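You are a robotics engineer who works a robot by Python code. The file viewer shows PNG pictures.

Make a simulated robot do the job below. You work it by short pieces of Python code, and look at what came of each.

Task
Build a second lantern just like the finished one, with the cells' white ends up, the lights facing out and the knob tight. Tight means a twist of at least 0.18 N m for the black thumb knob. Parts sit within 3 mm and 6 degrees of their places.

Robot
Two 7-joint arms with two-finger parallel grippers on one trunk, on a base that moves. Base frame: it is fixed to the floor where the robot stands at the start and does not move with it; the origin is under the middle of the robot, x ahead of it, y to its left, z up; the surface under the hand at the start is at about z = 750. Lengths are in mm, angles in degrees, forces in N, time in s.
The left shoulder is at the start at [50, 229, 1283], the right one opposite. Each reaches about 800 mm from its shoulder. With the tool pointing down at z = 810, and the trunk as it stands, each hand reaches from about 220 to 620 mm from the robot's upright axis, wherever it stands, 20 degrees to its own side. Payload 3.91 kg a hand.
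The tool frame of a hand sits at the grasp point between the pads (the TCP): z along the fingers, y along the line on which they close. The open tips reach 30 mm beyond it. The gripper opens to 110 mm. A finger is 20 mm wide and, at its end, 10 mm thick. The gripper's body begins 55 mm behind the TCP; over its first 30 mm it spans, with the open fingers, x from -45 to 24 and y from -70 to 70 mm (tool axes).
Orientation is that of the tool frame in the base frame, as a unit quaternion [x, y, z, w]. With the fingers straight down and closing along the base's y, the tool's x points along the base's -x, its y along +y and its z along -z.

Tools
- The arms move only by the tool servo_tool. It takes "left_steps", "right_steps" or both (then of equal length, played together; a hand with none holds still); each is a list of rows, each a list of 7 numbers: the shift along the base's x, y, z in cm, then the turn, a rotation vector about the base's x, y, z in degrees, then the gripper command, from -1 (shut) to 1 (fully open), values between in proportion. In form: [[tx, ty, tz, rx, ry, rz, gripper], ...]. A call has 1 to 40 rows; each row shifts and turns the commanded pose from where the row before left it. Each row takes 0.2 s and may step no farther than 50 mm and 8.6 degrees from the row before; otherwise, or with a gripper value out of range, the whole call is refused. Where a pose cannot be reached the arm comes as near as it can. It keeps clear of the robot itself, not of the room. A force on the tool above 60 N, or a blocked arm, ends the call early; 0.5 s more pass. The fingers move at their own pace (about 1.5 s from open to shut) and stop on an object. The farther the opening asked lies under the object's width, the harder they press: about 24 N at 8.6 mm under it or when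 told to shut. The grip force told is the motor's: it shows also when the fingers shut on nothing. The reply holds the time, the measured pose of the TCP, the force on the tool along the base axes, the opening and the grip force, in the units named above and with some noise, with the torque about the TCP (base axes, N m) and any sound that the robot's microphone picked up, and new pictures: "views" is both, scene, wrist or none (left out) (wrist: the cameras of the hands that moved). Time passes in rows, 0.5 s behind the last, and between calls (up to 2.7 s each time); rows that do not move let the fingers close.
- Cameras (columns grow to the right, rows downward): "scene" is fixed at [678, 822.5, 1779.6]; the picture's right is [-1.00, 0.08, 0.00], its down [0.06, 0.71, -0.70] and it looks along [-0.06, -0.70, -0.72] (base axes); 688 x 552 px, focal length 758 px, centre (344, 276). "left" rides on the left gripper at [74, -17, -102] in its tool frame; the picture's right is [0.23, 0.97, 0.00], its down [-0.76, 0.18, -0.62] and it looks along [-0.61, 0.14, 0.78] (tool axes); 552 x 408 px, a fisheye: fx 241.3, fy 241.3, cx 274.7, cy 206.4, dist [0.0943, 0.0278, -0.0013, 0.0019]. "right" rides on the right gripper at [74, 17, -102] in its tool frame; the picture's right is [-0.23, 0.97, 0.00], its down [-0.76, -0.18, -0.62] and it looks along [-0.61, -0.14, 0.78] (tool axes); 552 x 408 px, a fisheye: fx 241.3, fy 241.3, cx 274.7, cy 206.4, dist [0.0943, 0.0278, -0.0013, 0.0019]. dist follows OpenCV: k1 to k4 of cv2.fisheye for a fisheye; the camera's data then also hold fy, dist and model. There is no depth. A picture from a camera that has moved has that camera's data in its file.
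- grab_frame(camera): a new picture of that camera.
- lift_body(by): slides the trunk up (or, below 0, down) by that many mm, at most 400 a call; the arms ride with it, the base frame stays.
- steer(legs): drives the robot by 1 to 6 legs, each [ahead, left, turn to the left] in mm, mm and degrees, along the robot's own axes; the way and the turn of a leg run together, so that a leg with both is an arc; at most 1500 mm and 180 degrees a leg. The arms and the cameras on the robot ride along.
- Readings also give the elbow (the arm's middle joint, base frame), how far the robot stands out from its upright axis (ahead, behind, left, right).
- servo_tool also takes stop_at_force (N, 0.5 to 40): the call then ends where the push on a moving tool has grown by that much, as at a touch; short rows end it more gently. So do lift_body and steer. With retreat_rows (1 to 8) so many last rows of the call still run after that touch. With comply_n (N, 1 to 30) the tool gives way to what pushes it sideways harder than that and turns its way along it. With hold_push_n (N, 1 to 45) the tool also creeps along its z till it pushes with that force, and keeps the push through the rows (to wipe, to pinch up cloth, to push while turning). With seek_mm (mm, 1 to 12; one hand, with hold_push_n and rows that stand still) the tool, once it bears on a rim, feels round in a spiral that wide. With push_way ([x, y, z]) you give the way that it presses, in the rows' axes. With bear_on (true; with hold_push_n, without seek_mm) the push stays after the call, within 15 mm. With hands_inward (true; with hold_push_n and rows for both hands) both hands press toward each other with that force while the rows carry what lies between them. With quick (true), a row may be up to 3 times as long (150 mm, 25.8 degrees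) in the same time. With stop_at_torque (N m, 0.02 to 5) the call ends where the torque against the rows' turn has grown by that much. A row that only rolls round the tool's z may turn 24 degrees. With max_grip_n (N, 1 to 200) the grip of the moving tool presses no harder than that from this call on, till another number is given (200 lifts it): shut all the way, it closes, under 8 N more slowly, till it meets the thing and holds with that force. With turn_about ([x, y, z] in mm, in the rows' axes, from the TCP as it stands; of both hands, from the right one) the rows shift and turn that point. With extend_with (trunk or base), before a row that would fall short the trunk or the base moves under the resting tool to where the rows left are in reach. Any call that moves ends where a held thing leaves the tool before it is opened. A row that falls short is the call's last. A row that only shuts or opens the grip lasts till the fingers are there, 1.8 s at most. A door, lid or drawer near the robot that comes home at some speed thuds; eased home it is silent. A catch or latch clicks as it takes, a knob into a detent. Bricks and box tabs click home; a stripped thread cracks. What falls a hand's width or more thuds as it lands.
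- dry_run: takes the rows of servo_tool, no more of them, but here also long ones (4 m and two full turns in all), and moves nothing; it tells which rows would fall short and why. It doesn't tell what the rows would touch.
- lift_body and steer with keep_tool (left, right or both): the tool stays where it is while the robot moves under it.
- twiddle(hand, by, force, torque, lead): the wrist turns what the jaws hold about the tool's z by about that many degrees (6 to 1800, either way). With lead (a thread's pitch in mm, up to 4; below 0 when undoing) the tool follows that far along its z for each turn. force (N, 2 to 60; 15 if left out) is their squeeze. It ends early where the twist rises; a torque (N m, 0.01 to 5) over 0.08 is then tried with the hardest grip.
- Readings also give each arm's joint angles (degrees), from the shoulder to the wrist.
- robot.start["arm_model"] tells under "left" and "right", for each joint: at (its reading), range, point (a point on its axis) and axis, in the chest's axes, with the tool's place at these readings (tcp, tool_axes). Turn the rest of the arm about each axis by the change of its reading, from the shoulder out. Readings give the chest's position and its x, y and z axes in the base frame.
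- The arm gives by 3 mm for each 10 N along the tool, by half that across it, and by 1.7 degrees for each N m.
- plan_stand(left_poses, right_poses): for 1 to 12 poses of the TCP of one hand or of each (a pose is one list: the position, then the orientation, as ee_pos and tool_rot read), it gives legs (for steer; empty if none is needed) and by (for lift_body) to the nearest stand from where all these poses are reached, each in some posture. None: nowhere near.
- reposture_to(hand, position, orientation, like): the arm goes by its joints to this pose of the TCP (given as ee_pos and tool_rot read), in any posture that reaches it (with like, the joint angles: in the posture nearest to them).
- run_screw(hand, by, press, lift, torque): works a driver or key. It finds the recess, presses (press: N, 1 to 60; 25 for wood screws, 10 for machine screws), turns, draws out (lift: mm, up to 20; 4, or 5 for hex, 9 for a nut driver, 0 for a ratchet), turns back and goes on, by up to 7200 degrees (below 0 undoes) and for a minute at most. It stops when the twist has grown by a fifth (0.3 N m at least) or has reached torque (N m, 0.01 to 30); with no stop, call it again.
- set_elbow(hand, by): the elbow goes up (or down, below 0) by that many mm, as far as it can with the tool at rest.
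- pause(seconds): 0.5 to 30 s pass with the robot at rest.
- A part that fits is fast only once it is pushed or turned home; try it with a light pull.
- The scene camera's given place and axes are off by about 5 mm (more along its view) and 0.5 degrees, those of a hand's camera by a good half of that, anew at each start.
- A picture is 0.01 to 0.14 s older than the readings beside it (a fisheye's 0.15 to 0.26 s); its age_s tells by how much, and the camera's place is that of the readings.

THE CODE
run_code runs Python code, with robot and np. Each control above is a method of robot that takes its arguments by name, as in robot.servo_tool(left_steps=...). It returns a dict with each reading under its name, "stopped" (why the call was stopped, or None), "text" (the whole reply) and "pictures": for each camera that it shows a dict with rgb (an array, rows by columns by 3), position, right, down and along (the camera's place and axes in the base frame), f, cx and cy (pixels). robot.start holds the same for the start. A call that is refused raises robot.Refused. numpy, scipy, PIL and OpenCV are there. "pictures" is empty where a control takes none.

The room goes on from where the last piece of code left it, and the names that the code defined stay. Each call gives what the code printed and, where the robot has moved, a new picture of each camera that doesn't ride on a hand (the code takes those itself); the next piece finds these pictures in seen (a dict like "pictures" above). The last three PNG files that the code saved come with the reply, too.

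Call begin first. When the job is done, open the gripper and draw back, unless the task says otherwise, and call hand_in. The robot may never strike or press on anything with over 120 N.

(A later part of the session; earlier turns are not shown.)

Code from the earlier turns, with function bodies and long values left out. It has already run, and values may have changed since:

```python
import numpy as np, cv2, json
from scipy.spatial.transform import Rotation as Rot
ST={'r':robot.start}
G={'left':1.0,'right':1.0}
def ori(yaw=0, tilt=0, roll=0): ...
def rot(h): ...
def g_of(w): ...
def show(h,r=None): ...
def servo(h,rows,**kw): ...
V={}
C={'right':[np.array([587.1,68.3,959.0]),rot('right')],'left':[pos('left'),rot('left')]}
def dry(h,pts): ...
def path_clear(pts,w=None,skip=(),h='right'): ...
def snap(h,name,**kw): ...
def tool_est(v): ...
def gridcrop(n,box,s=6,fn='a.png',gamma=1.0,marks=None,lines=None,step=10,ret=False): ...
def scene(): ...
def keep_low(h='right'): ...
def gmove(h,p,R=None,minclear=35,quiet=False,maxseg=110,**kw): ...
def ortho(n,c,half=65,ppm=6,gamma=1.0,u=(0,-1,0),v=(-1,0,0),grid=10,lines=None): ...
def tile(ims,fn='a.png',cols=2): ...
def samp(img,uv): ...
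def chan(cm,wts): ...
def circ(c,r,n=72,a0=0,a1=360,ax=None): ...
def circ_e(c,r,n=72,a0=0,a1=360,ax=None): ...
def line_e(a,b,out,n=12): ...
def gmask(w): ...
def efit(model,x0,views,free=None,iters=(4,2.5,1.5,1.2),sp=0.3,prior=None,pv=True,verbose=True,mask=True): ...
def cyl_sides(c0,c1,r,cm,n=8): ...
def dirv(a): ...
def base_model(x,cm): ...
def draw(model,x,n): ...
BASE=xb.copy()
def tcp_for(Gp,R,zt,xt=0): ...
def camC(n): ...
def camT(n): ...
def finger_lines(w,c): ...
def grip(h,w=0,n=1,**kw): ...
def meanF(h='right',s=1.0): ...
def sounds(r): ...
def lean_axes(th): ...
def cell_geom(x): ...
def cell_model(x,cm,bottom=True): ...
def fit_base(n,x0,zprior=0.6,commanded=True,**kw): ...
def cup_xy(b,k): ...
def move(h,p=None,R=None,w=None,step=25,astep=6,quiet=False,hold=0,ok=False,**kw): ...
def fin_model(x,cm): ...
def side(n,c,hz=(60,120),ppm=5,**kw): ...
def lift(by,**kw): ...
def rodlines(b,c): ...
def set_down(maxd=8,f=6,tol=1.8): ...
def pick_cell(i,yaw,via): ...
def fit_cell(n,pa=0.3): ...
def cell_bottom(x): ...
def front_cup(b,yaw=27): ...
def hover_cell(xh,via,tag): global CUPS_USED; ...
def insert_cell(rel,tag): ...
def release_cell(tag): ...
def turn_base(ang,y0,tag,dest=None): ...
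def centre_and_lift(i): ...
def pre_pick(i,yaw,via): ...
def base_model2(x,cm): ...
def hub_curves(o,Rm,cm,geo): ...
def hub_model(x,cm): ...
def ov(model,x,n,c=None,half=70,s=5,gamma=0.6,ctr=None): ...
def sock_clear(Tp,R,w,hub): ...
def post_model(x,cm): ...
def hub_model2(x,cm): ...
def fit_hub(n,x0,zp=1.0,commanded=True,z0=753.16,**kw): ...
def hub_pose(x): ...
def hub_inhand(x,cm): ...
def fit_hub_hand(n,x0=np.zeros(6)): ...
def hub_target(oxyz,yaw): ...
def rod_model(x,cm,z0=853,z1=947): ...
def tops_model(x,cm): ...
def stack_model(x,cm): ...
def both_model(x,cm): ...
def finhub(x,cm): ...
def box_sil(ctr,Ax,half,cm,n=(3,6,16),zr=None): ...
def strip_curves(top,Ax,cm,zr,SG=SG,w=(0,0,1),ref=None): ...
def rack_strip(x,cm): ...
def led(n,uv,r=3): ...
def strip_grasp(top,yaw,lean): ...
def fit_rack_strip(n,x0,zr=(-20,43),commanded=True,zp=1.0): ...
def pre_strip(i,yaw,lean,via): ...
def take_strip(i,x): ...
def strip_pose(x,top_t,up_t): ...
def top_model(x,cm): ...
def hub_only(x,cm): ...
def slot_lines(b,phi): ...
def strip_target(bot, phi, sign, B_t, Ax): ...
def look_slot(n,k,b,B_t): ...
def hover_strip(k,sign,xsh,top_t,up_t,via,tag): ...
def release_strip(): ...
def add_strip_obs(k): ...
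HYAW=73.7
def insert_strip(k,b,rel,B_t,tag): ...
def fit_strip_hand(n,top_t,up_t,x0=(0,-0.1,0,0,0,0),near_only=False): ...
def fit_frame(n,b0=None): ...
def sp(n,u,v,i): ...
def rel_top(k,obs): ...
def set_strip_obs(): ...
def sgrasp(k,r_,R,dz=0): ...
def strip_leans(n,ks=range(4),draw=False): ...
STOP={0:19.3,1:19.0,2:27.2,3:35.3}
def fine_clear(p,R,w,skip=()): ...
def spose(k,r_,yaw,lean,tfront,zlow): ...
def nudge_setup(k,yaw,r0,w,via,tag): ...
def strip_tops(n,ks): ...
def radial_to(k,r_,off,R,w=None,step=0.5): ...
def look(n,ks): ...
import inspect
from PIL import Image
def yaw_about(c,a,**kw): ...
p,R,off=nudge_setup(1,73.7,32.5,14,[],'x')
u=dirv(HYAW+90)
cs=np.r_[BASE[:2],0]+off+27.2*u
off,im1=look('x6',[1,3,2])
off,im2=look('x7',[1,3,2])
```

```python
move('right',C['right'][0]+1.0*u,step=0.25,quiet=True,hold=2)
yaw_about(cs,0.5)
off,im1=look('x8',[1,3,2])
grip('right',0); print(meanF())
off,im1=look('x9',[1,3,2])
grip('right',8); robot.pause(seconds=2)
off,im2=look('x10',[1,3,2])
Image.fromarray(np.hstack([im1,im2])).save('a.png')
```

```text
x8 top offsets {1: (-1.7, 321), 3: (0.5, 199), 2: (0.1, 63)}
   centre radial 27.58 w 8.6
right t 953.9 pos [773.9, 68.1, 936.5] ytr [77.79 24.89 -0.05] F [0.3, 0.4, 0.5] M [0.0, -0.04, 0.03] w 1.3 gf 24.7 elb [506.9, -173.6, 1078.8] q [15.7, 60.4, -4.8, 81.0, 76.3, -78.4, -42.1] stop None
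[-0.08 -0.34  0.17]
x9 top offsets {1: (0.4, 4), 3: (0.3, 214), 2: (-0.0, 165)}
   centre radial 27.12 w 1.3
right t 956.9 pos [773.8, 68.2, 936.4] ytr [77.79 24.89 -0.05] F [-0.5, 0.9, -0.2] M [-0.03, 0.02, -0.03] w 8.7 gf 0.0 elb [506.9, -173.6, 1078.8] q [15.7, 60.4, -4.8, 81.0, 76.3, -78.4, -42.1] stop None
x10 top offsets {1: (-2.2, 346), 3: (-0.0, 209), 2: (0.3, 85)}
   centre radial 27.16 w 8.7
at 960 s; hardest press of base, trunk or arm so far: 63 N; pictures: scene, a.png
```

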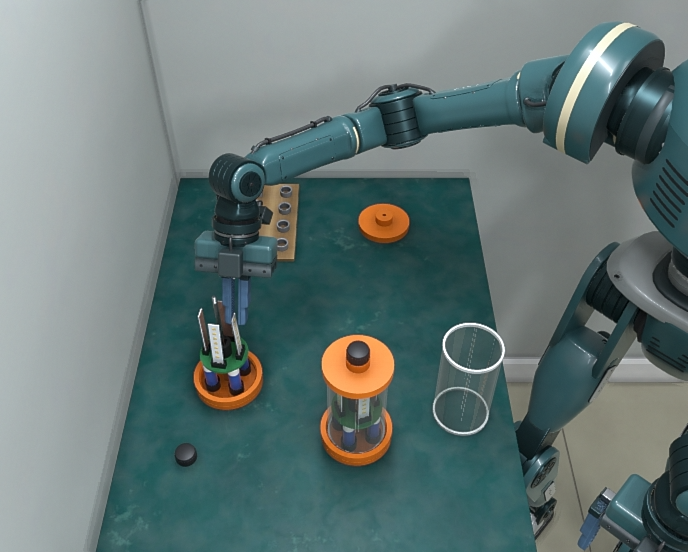

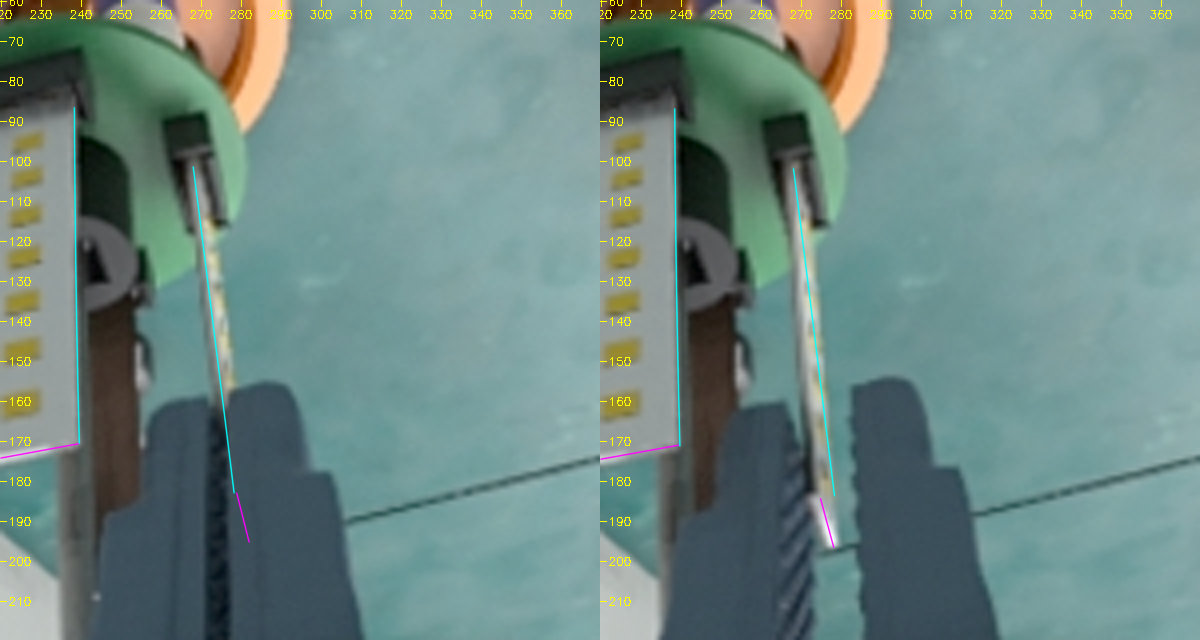

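```python
def tip_out(k,a,du=0):
    u=dirv(HYAW+90*k); p0,R0=C['right']; Rr=Rot.from_rotvec(np.cross([0,0,1],u)*np.radians(a))*R0
    move('right',p0+R0.apply([0,0,22])+du*u-Rr.apply([0,0,22]),Rr,step=0.3,astep=0.2,quiet=True,hold=2)
tip_out(1,0.4,0.1); yaw_about(cs,0.5)
grip('right',0); print(meanF())
off,im1=look('x11',[1,3,2])
grip('right',8); robot.pause(seconds=2)
off,im2=look('x12',[1,3,2])
Image.fromarray(np.hstack([im1,im2])).save('a.png')
```

```text
right t 963.5 pos [773.4, 66.9, 936.2] ytr [78.67 25.01 -0.65] F [0.2, -0.3, -0.2] M [-0.03, -0.04, -0.01] w 1.3 gf 23.9 elb [506.5, -176.9, 1081.6] q [15.2, 60.7, -4.5, 81.7, 76.2, -78.1, -42.3] stop None
[ 0.23 -0.07 -0.08]
x11 top offsets {1: (-6.3, 4), 3: (-0.0, 196), 2: (0.4, 149)}
   centre radial 28.1 w 1.3
right t 966.5 pos [773.4, 66.9, 936.2] ytr [78.67 25.01 -0.65] F [-0.4, 0.5, 0.2] M [0.02, 0.01, 0.0] w 8.9 gf 0.0 elb [506.5, -176.9, 1081.6] q [15.2, 60.7, -4.5, 81.7, 76.2, -78.1, -42.3] stop None
x12 top offsets {1: (2.3, 330), 3: (0.1, 207), 2: (0.4, 76)}
   centre radial 28.13 w 8.9
at 970 s; hardest press of base, trunk or arm so far: 63 N; pictures: scene, a.png
```

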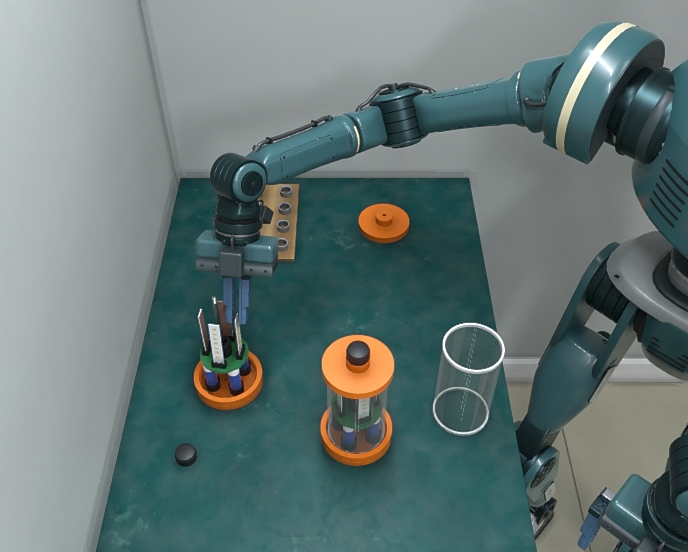

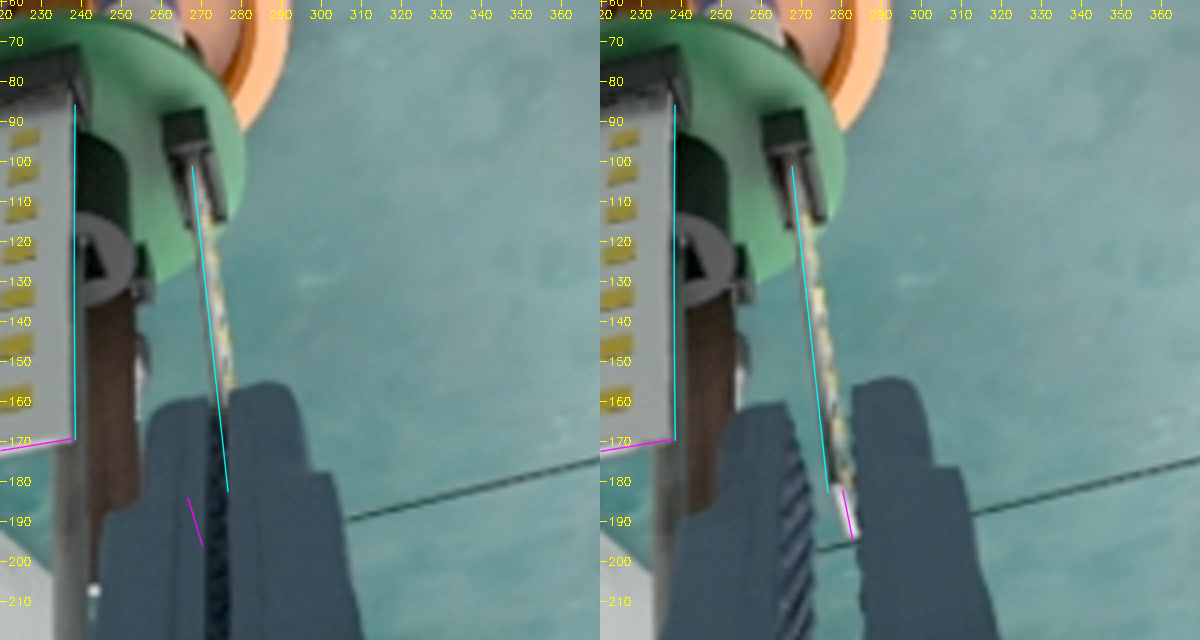

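```python
tip_out(1,-0.2,-0.4)
grip('right',0); print(meanF())
yaw_about(cs,-2.3); show('right'); print(meanF())
off,im1=look('x13',[1,3,2])
Image.fromarray(im1).save('a.png')
```

```text
right t 971.6 pos [773.8, 67.4, 935.3] ytr [78.38 24.96 -0.09] F [-0.5, 0.8, 0.3] M [-0.03, 0.01, 0.04] w 1.5 gf 24.7 elb [507.2, -173.6, 1080.5] q [15.9, 60.4, -4.9, 80.8, 76.4, -78.5, -42.7] stop None
[ 0.22 -0.23  0.16]
right t 974.5 pos [773.5, 67.3, 935.9] ytr [76.04 24.87 -0.08] F [0.2, 0.2, -0.5] M [-0.02, 0.0, 0.04] w 1.5 gf 24.2 elb [504.7, -176.0, 1078.8] q [15.0, 60.6, -4.4, 82.0, 75.7, -77.8, -39.8] stop None
[ 0.13 -0.35 -0.3 ]
x13 top offsets {1: (-0.5, 2), 3: (0.5, 191), 2: (-0.1, 148)}
   centre radial 27.29 w 1.5
at 977 s; hardest press of base, trunk or arm so far: 63 N; pictures: scene, a.png
```

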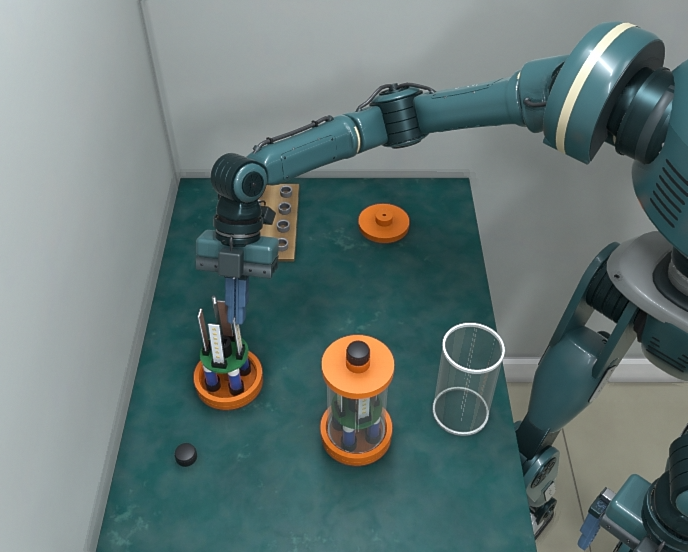

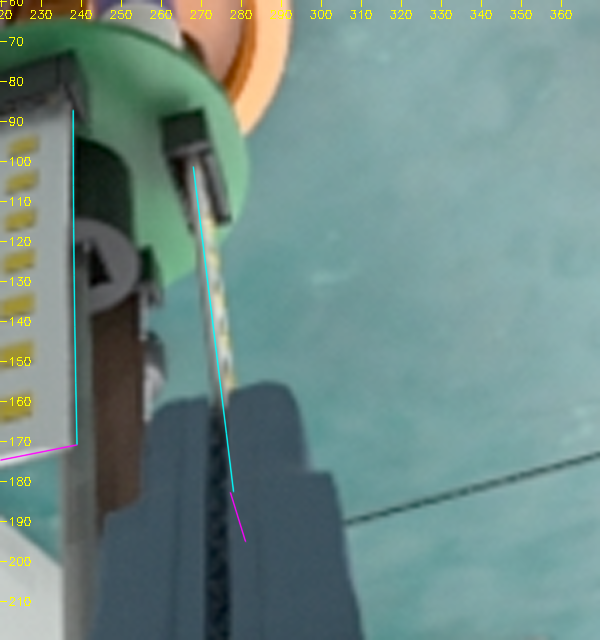

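```python
def balance(k,tag,n=5,others=(),held=True):
    for i in range(n):
        if not(held and i==0): G['right']=-1; servo('right',[[0,0,0,0,0,0,-1]]*3)
        F=meanF(); G['right']=g_of(8); servo('right',[[0,0,0,0,0,0,G['right']]]*3); robot.pause(seconds=1.5)
        nm=tag+str(i); snap('right',nm,settle=0.5); b,o,L=strip_tops(nm,[k,*others]); top,sc=o[k]
        if sc<80:
            b,o2,L2=strip_leans(nm,[k]); top=o2[k][0]
        off=np.r_[b[:2]-BASE[:2],b[3]]; Ra=tool_est(V[nm])[1]; cr=(C['right'][0]-off+Ra.apply([0,-0.1,20])-np.r_[BASE[:2],0])@dirv(HYAW+90*k)
        print('  try',i,'top',top,'centre %.2f'%cr,'F',F,'ytr',np.round(ytr(rot('right')),2) if 'ytr' in globals() else '')
        if abs(top)<1.2: return True,off,gridcrop(nm,(220,60,370,220),4,gamma=0.7,lines=L,ret=True)
        s=-np.sign(top); tip_out(k,0.12*s,0.15*s+0.4*np.clip(27.5-cr,-1,1))
    return False,off,gridcrop(nm,(220,60,370,220),4,gamma=0.7,lines=L,ret=True)
ok_,off,im=balance(1,'y',5,(3,2)); print(ok_); Image.fromarray(im).save('a.png')
```

```text
y0 top offsets {1: (-2.6, 316), 3: (0.5, 199), 2: (-0.2, 71)}
  try 0 top -2.6 centre 27.28 F [0.02 0.17 0.09] ytr 
y1 top offsets {1: (-2.8, 4), 3: (0.6, 195), 2: (-0.3, 67)}
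y1 top offset, foot, score {1: (np.float64(4.8), -0.4, 157)}
  try 1 top 4.8 centre 27.28 F [-0.05 -0.13  0.14] ytr 
y2 top offsets {1: (2.3, 284), 3: (0.3, 200), 2: (0.1, 103)}
  try 2 top 2.3 centre 28.02 F [ 0.53  0.13 -0.21] ytr 
y3 top offsets {1: (-2.3, 353), 3: (0.6, 172), 2: (0.1, 93)}
  try 3 top -2.3 centre 26.76 F [-0.22 -0.2   0.25] ytr 
y4 top offsets {1: (-3.2, 5), 3: (0.4, 185), 2: (0.1, 63)}
y4 top offset, foot, score {1: (np.float64(4.4), -0.4, 135)}
  try 4 top 4.4 centre 26.92 F [ 0.1   0.63 -0.4 ] ytr 
False
at 1005 s; hardest press of base, trunk or arm so far: 63 N; pictures: scene, a.png
```

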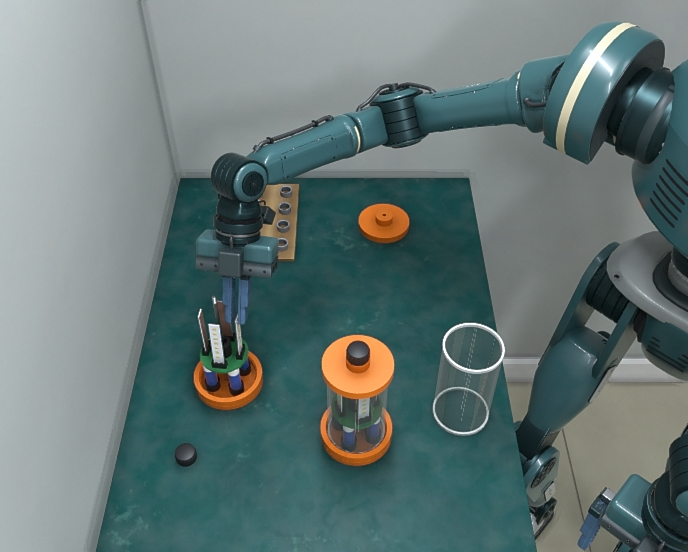

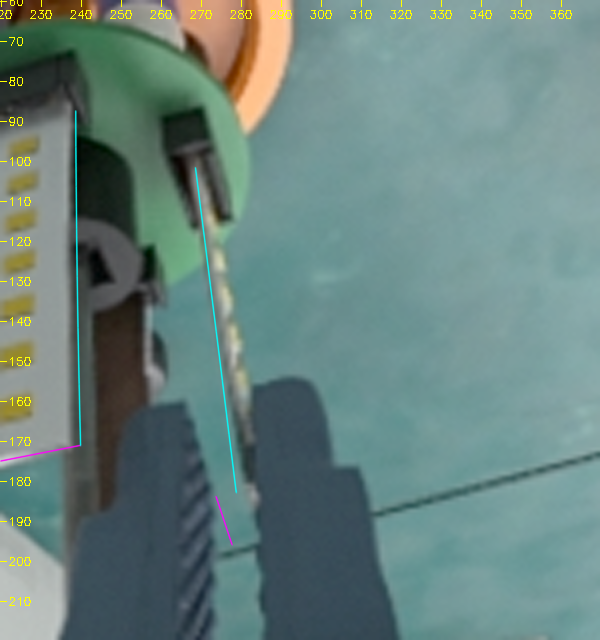

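```python
def balance(k,tag,n=5,others=(),held=False,w1=3.6):
    for i in range(n):
        if not(held and i==0): G['right']=-1; servo('right',[[0,0,0,0,0,0,-1]]*3)
        F=meanF(); G['right']=g_of(w1); servo('right',[[0,0,0,0,0,0,G['right']]]*3); robot.pause(seconds=1.5); wa=ST['r']['right_grip_width']
        G['right']=g_of(9); servo('right',[[0,0,0,0,0,0,G['right']]]*3); robot.pause(seconds=1.0)
        nm=tag+str(i); snap('right',nm,settle=0.5); b,o,L=strip_tops(nm,[k,*others]); top,sc=o[k]
        if sc<80:
            b,o2,L2=strip_leans(nm,[k]); top=o2[k][0]
        off=np.r_[b[:2]-BASE[:2],b[3]]; Ra=tool_est(V[nm])[1]; cr=(C['right'][0]-off+Ra.apply([0,-0.1,20])-np.r_[BASE[:2],0])@dirv(HYAW+90*k)
        print('  try',i,'top',top,'centre %.2f'%cr,'F',F,'w1',wa)
        if abs(top)<1.2: return True,off,gridcrop(nm,(220,60,370,220),4,gamma=0.7,lines=L,ret=True)
        s=-np.sign(top); tip_out(k,0.05*s,0.15*s+0.4*np.clip(27.2-cr,-1,1))
    return False,off,gridcrop(nm,(220,60,370,220),4,gamma=0.7,lines=L,ret=True)
move('right',C['right'][0]+0.3*u,step=0.25,quiet=True,hold=2)
ok_,off,im=balance(1,'z',4,(3,2)); print(ok_); Image.fromarray(im).save('a.png')
```

```text
z0 top offsets {1: (-0.2, 364), 3: (0.3, 182), 2: (-0.0, 74)}
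  try 0 top -0.2 centre 27.66 F [ 0.07 -0.12 -0.03] w1 2.5
True
at 1013 s; hardest press of base, trunk or arm so far: 63 N; pictures: scene, a.png
```

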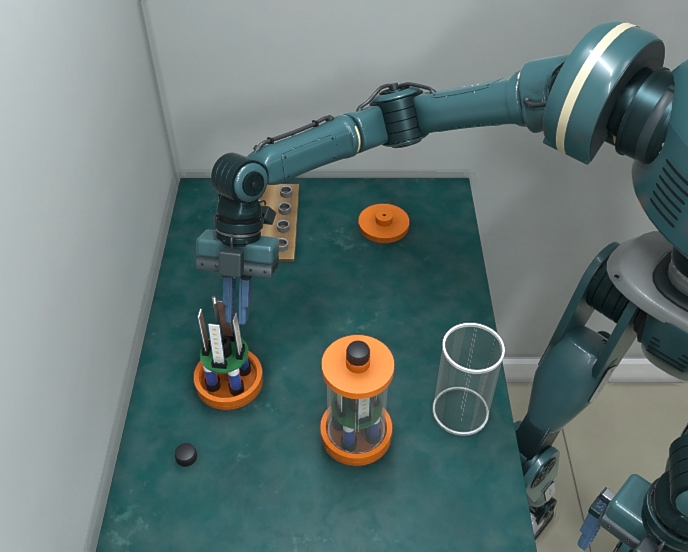

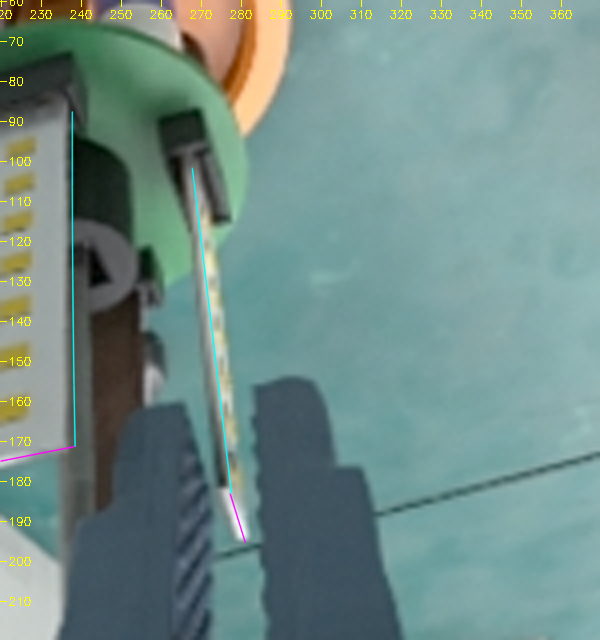

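```python
move('right',C['right'][0]+[0,0,20],step=1.5,stop_at_force=2,quiet=True)
move('right',C['right'][0]+[0,0,58],step=10,quiet=True)
STOP.update({1:27.2})
off,im=look('z9',[1,3,2,0])
p0_,R0s=spose(0,22.2,-16.3,25,4,908)
pm=np.r_[BASE[:2],0]+[-28,-10,1018]; Rm=ori(29,25)
print(path_clear([(pm,Rm),(p0_+[0,0,75],R0s)]))
print(dry('right',[(pm,Rm),(p0_+[0,0,75],R0s),(p0_,R0s)]))
```

```text
z9 top offsets {1: (-0.3, 422), 3: (-0.4, 402), 2: (0.4, 230), 0: (-8.9, 296)}
   centre radial 27.78 w 9.5
[('rod', 23.6), ('rod', 21.8)]
every row is in reach
at 1019 s; hardest press of base, trunk or arm so far: 63 N; pictures: scene
```

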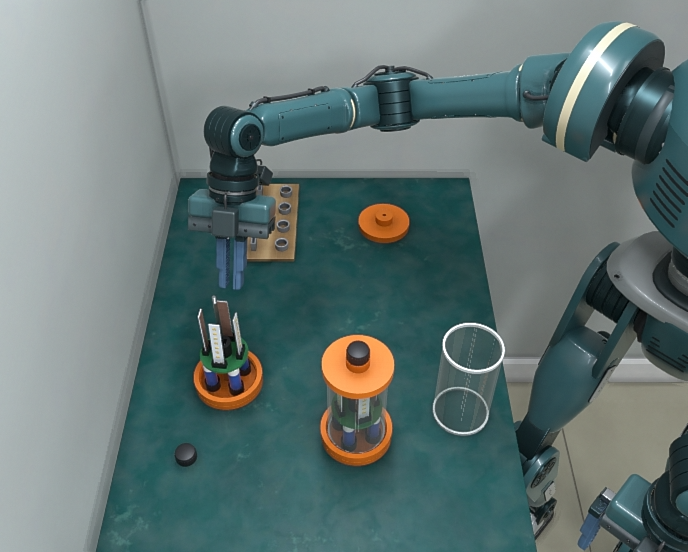

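```python
p,R,off=nudge_setup(0,-16.3,22.2,12,[(pm,Rm)],'aa'); show('right')
```

```text
aa0 top offset, foot, score {0: (np.float64(-7.5), 0.4, 124)}
off [-0.39  0.42 -0.87]
aa1 top offset, foot, score {0: (np.float64(-7.4), 0.8, 114), 2: (np.float64(0.3), 0, 143)}
off [ 0.64 -0.4  -1.35] pose err [-1.03  0.82  0.47] w 12.6 {'rod': 3.2, 0: 0.8, 1: 4.3, 2: 32.6, 3: 23.9}
right t 1027.4 pos [792.6, 100.4, 958.6] ytr [-16.38  24.83   0.08] F [0.5, -0.8, 0.1] M [0.05, 0.01, 0.01] w 12.6 gf 0.0 elb [529.5, -97.6, 1052.7] q [31.9, 47.7, -17.4, 88.3, 29.3, -97.3, 64.0] stop None
at 1027 s; hardest press of base, trunk or arm so far: 63 N; pictures: scene, a.png
```

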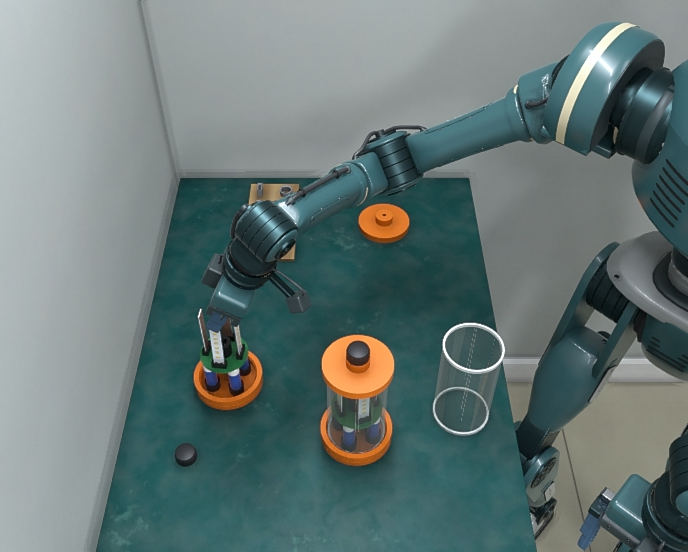

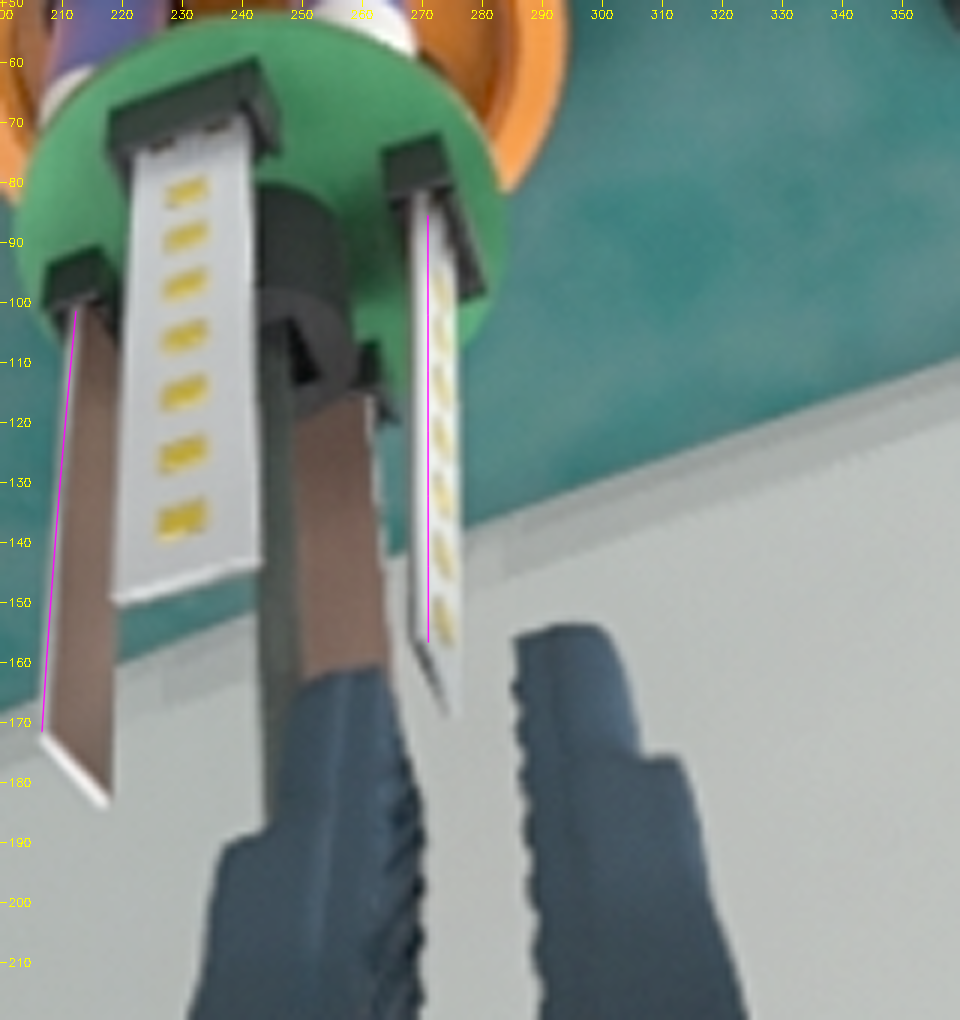

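```python
u=dirv(HYAW); f_=dirv(-16.3)
tgt=p+off+1.0*f_-0.1*u
print(fine_clear(tgt-off,R,12.6))
move('right',tgt+[0,0,20],step=1,quiet=True)
move('right',tgt,step=1.5,stop_at_force=2,quiet=True)
off,im1=look('ab',[0,2,1,3])
radial_to(0,27.0,off,R,step=0.5)
off,im2=look('ac',[0,2,1,3])
Image.fromarray(np.hstack([im1,im2])).save('a.png'); show('right')
```

```text
{'rod': 2.3, 0: 1.7, 1: 6.1, 2: 31.7, 3: 21.7}
ab top offsets {0: (-10.0, 20), 2: (0.2, 194), 1: (0.5, 21), 3: (10.0, 1)}
   centre radial 22.89 w 12.6
ac top offsets {0: (-5.3, 42), 2: (0.2, 202), 1: (1.1, 30), 3: (8.1, 0)}
   centre radial 26.05 w 12.6
right t 1036.3 pos [795.9, 104.0, 937.4] ytr [-16.37  24.72   0.06] F [0.0, 0.1, 0.6] M [0.02, 0.0, -0.01] w 12.6 gf 0.0 elb [522.2, -93.8, 1043.7] q [31.0, 46.5, -18.1, 86.0, 28.0, -94.5, 64.1] stop None
at 1036 s; hardest press of base, trunk or arm so far: 63 N; pictures: scene, a.png
```

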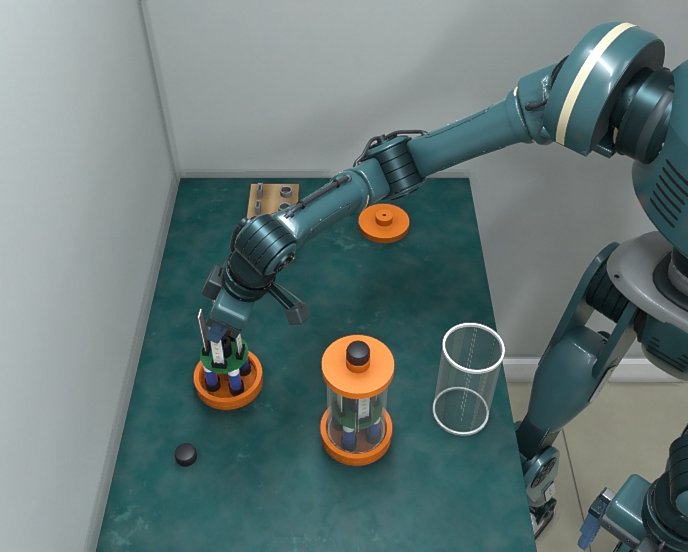

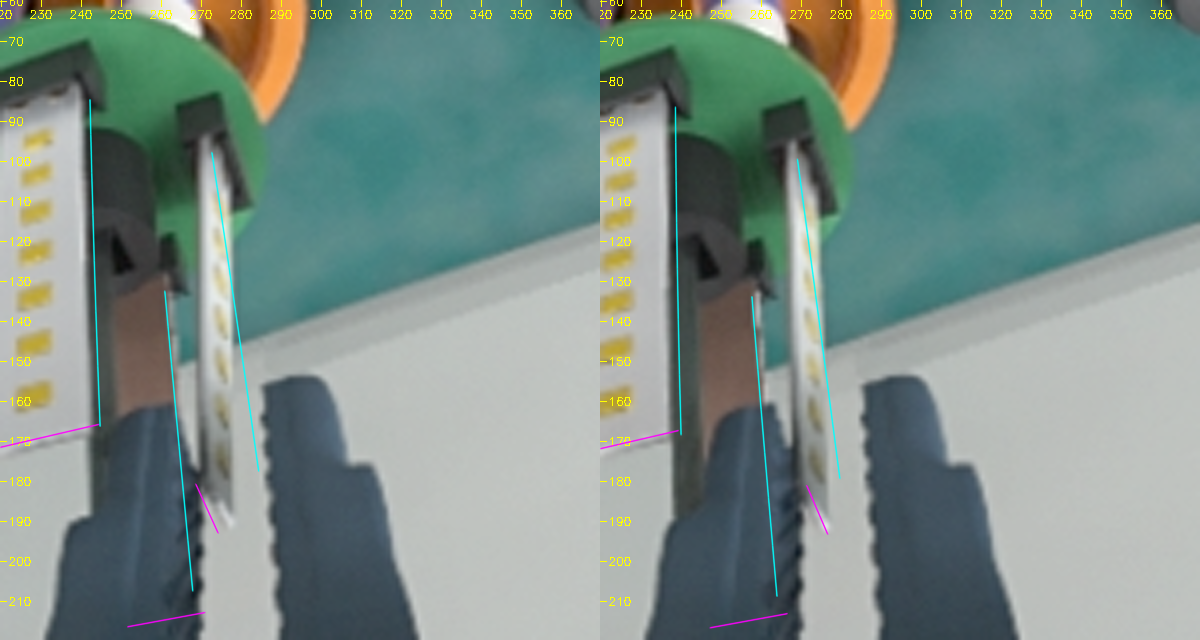

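```python
radial_to(0,27.2,off,R,w=8,step=0.3)
off,im1=look('ad',[0,2])
grip('right',0); print(meanF())
off,im2=look('ae',[0,2])
Image.fromarray(np.hstack([im1,im2])).save('a.png')
```

```text
ad top offsets {0: (0.7, 42), 2: (0.3, 222)}
   centre radial 27.03 w 8.8
right t 1040.1 pos [796.2, 105.5, 938.4] ytr [-16.4   24.97   0.1 ] F [0.3, -0.3, 0.0] M [-0.01, 0.01, 0.0] w 1.6 gf 24.0 elb [525.5, -94.6, 1043.3] q [31.2, 46.3, -18.2, 85.9, 27.9, -94.5, 64.1] stop None
[ 0.07 -0.16 -0.36]
ae top offsets {0: (-0.3, 2), 2: (0.4, 233)}
   centre radial 27.06 w 1.6
at 1042 s; hardest press of base, trunk or arm so far: 63 N; pictures: scene, a.png
```

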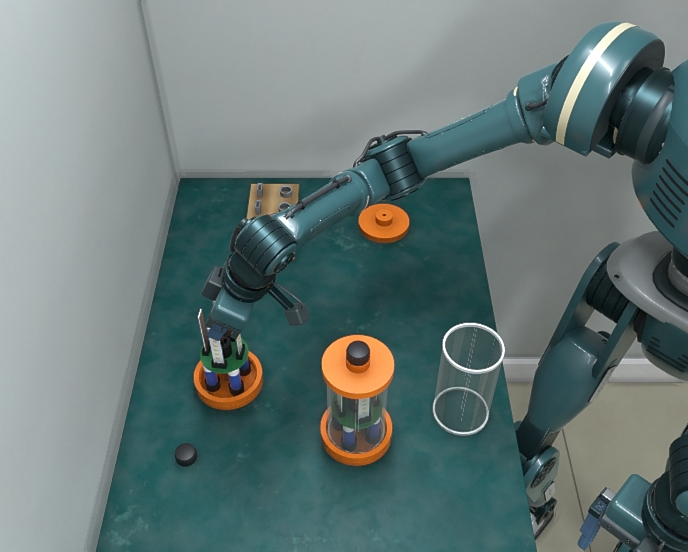

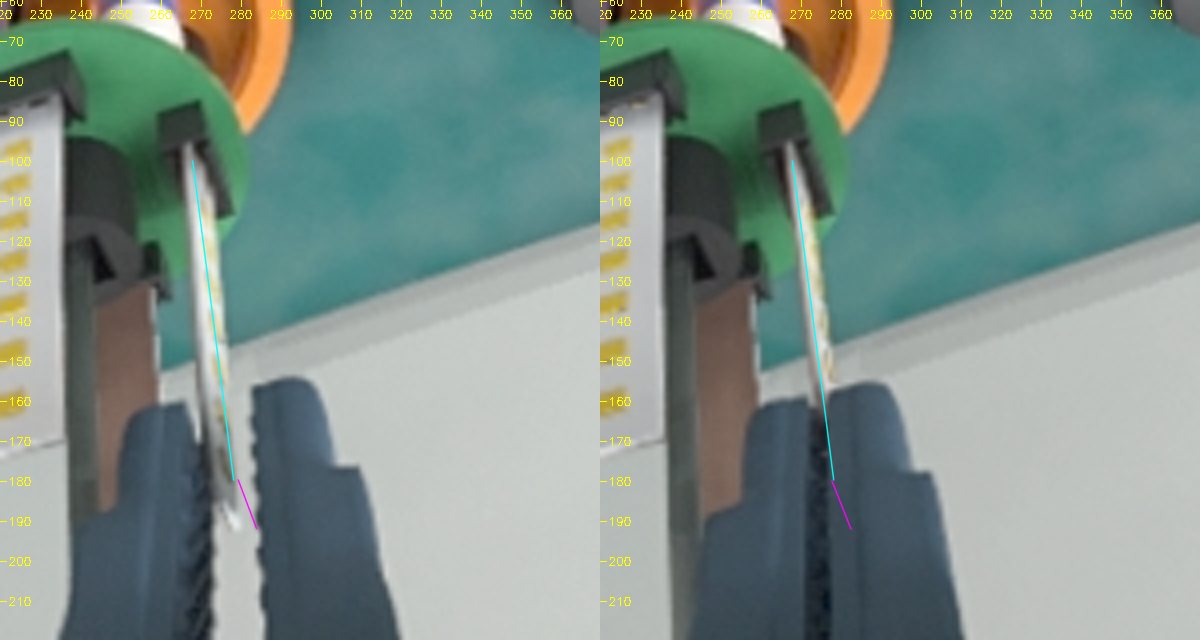

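```python
cs=np.r_[BASE[:2],0]+off+27.2*u
yaw_about(cs+0*u,2.0); move('right',C['right'][0]+0.3*u,step=0.2,quiet=True,hold=2); print(meanF())
off,im1=look('af',[0,2])
grip('right',3.6); robot.pause(seconds=1.5)
grip('right',9); robot.pause(seconds=1.5)
off,im2=look('ag',[0,2]); strip_leans('ag',[0])
Image.fromarray(np.hstack([im1,im2])).save('a.png')
```

```text
[ 0.03 -0.42  0.31]
af top offsets {0: (0.9, 2), 2: (0.1, 220)}
   centre radial 27.62 w 1.6
right t 1047.9 pos [797.0, 106.6, 937.2] ytr [-14.5   24.89   0.14] F [0.2, -0.6, 0.1] M [-0.04, 0.01, 0.01] w 2.9 gf 0.1 elb [523.3, -96.2, 1045.8] q [30.9, 46.7, -18.2, 86.1, 28.5, -93.6, 62.4] stop None
right t 1050.4 pos [797.0, 106.5, 937.2] ytr [-14.5   24.89   0.14] F [-0.7, -0.4, -0.4] M [0.03, 0.0, 0.01] w 9.4 gf 0.1 elb [523.3, -96.2, 1045.8] q [30.9, 46.7, -18.2, 86.1, 28.5, -93.6, 62.4] stop None
ag top offsets {0: (1.4, 15), 2: (0.2, 202)}
   centre radial 27.63 w 9.4
ag top offset, foot, score {0: (np.float64(-1.0), 0.8, 120)}
at 1053 s; hardest press of base, trunk or arm so far: 63 N; pictures: scene, a.png
```

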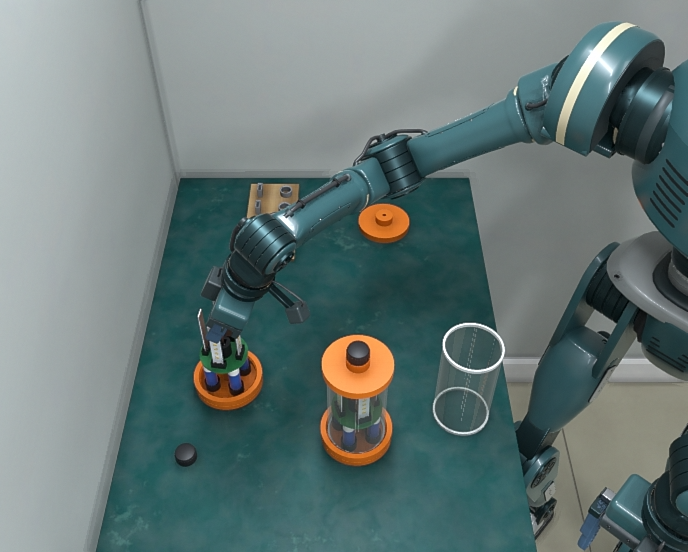

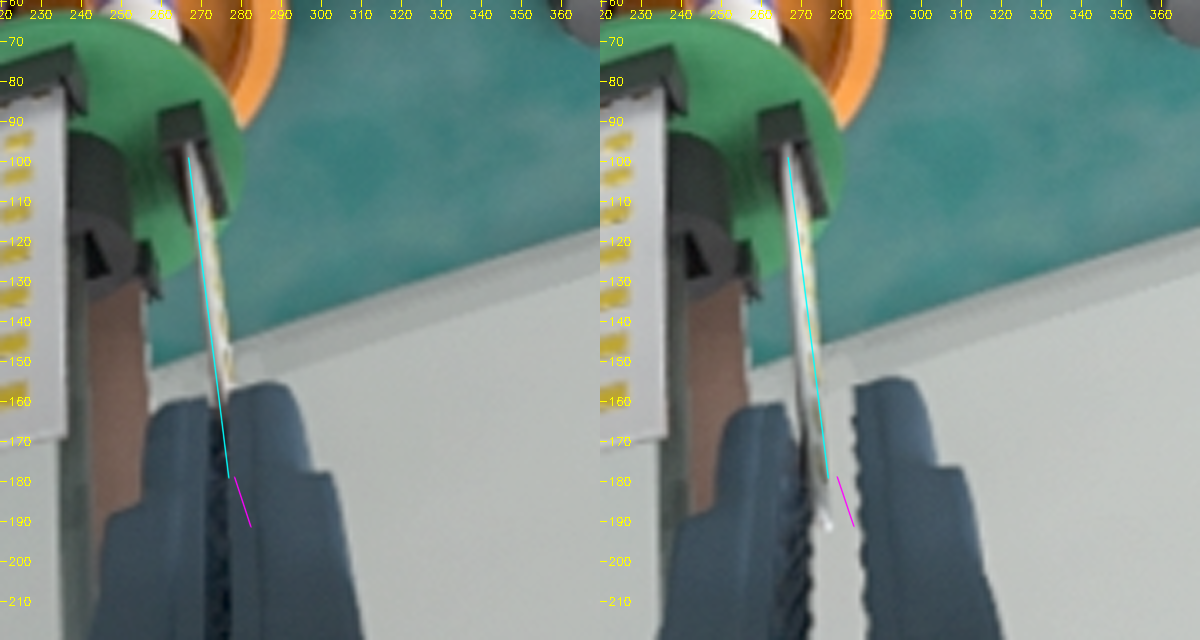

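```python
exec(inspect.getsource(balance).replace("top=o2[k][0]","top=o2[k][0]-1.5").replace("0.05*s","0.12*s"))
tip_out(0,0.25,0)
ok_,off,im=balance(0,'ah',5,(2,)); print(ok_); Image.fromarray(im).save('a.png')
```

```text
ah0 top offsets {0: (0.4, 8), 2: (0.1, 234)}
ah0 top offset, foot, score {0: (np.float64(4.2), -0.4, 253)}
  try 0 top 2.7 centre 26.54 F [-0.02  0.23 -0.3 ] w1 2.8
ah1 top offsets {0: (1.3, 15), 2: (0.1, 234)}
ah1 top offset, foot, score {0: (np.float64(-0.8), 0.4, 113)}
  try 1 top -2.3 centre 27.51 F [-0.19  0.05  0.21] w1 2.6
ah2 top offsets {0: (1.2, 15), 2: (-0.0, 237)}
ah2 top offset, foot, score {0: (np.float64(-0.9), 0.4, 126)}
  try 2 top -2.4 centre 27.46 F [-0.05 -0.02  0.22] w1 3.0
ah3 top offsets {0: (1.4, 20), 2: (0.2, 229)}
ah3 top offset, foot, score {0: (np.float64(-0.8), 0.4, 116)}
  try 3 top -2.3 centre 27.58 F [ 0.19 -0.11  0.46] w1 2.7
ah4 top offsets {0: (-2.2, 124), 2: (-0.0, 237)}
  try 4 top -2.2 centre 27.62 F [ 0.05 -0.01  0.  ] w1 2.8
False
at 1092 s; hardest press of base, trunk or arm so far: 63 N; pictures: scene, a.png
```

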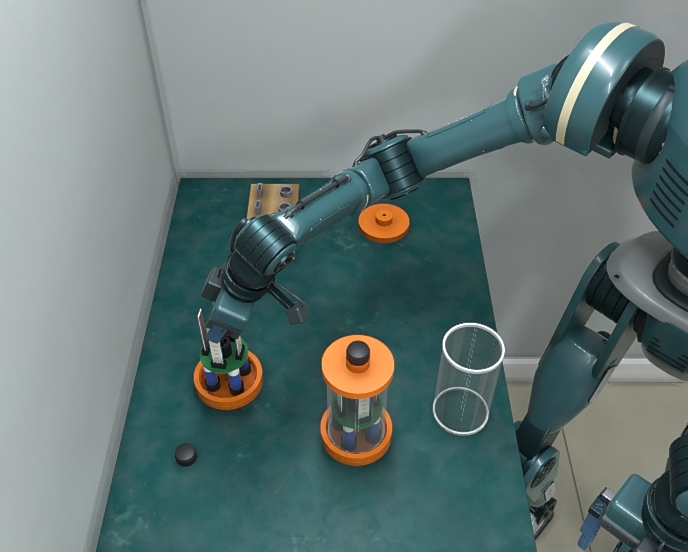

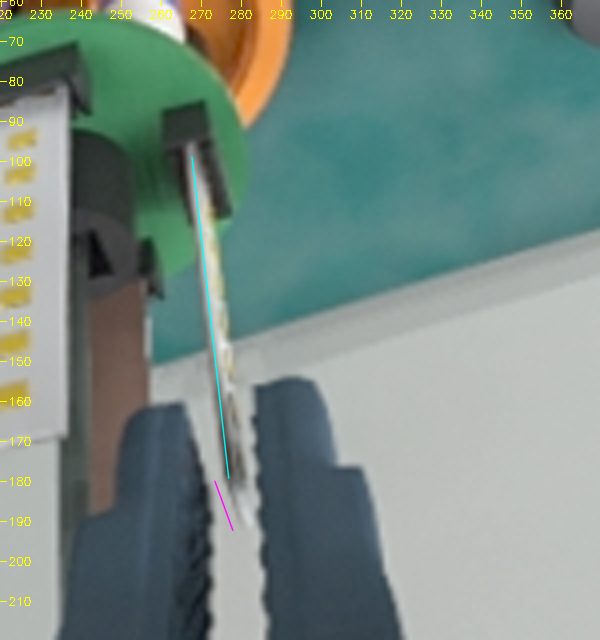

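```python
strip_leans('ah4',[0]); robot.pause(seconds=2); snap('right','ai'); b,o,L=strip_leans('ai',[0])
if abs(o[0][0]-1.5)<1.3:
    move('right',C['right'][0]+[0,0,20],step=1.5,stop_at_force=2,quiet=True)
    move('right',C['right'][0]+[0,0,58],step=10,quiet=True)
    snap('right','aj',settle=1); b,o,L=strip_tops('aj',range(4)); gridcrop('aj',(190,0,330,160),6,gamma=0.7,lines=L)
```

```text
ah4 top offset, foot, score {0: (np.float64(1.7), 0.4, 186)}
ai top offset, foot, score {0: (np.float64(1.7), 0.4, 193)}
aj top offsets {0: (0.7, 505), 1: (0.1, 193), 2: (-0.3, 410), 3: (-0.6, 203)}
at 1100 s; hardest press of base, trunk or arm so far: 63 N; pictures: scene, a.png
```

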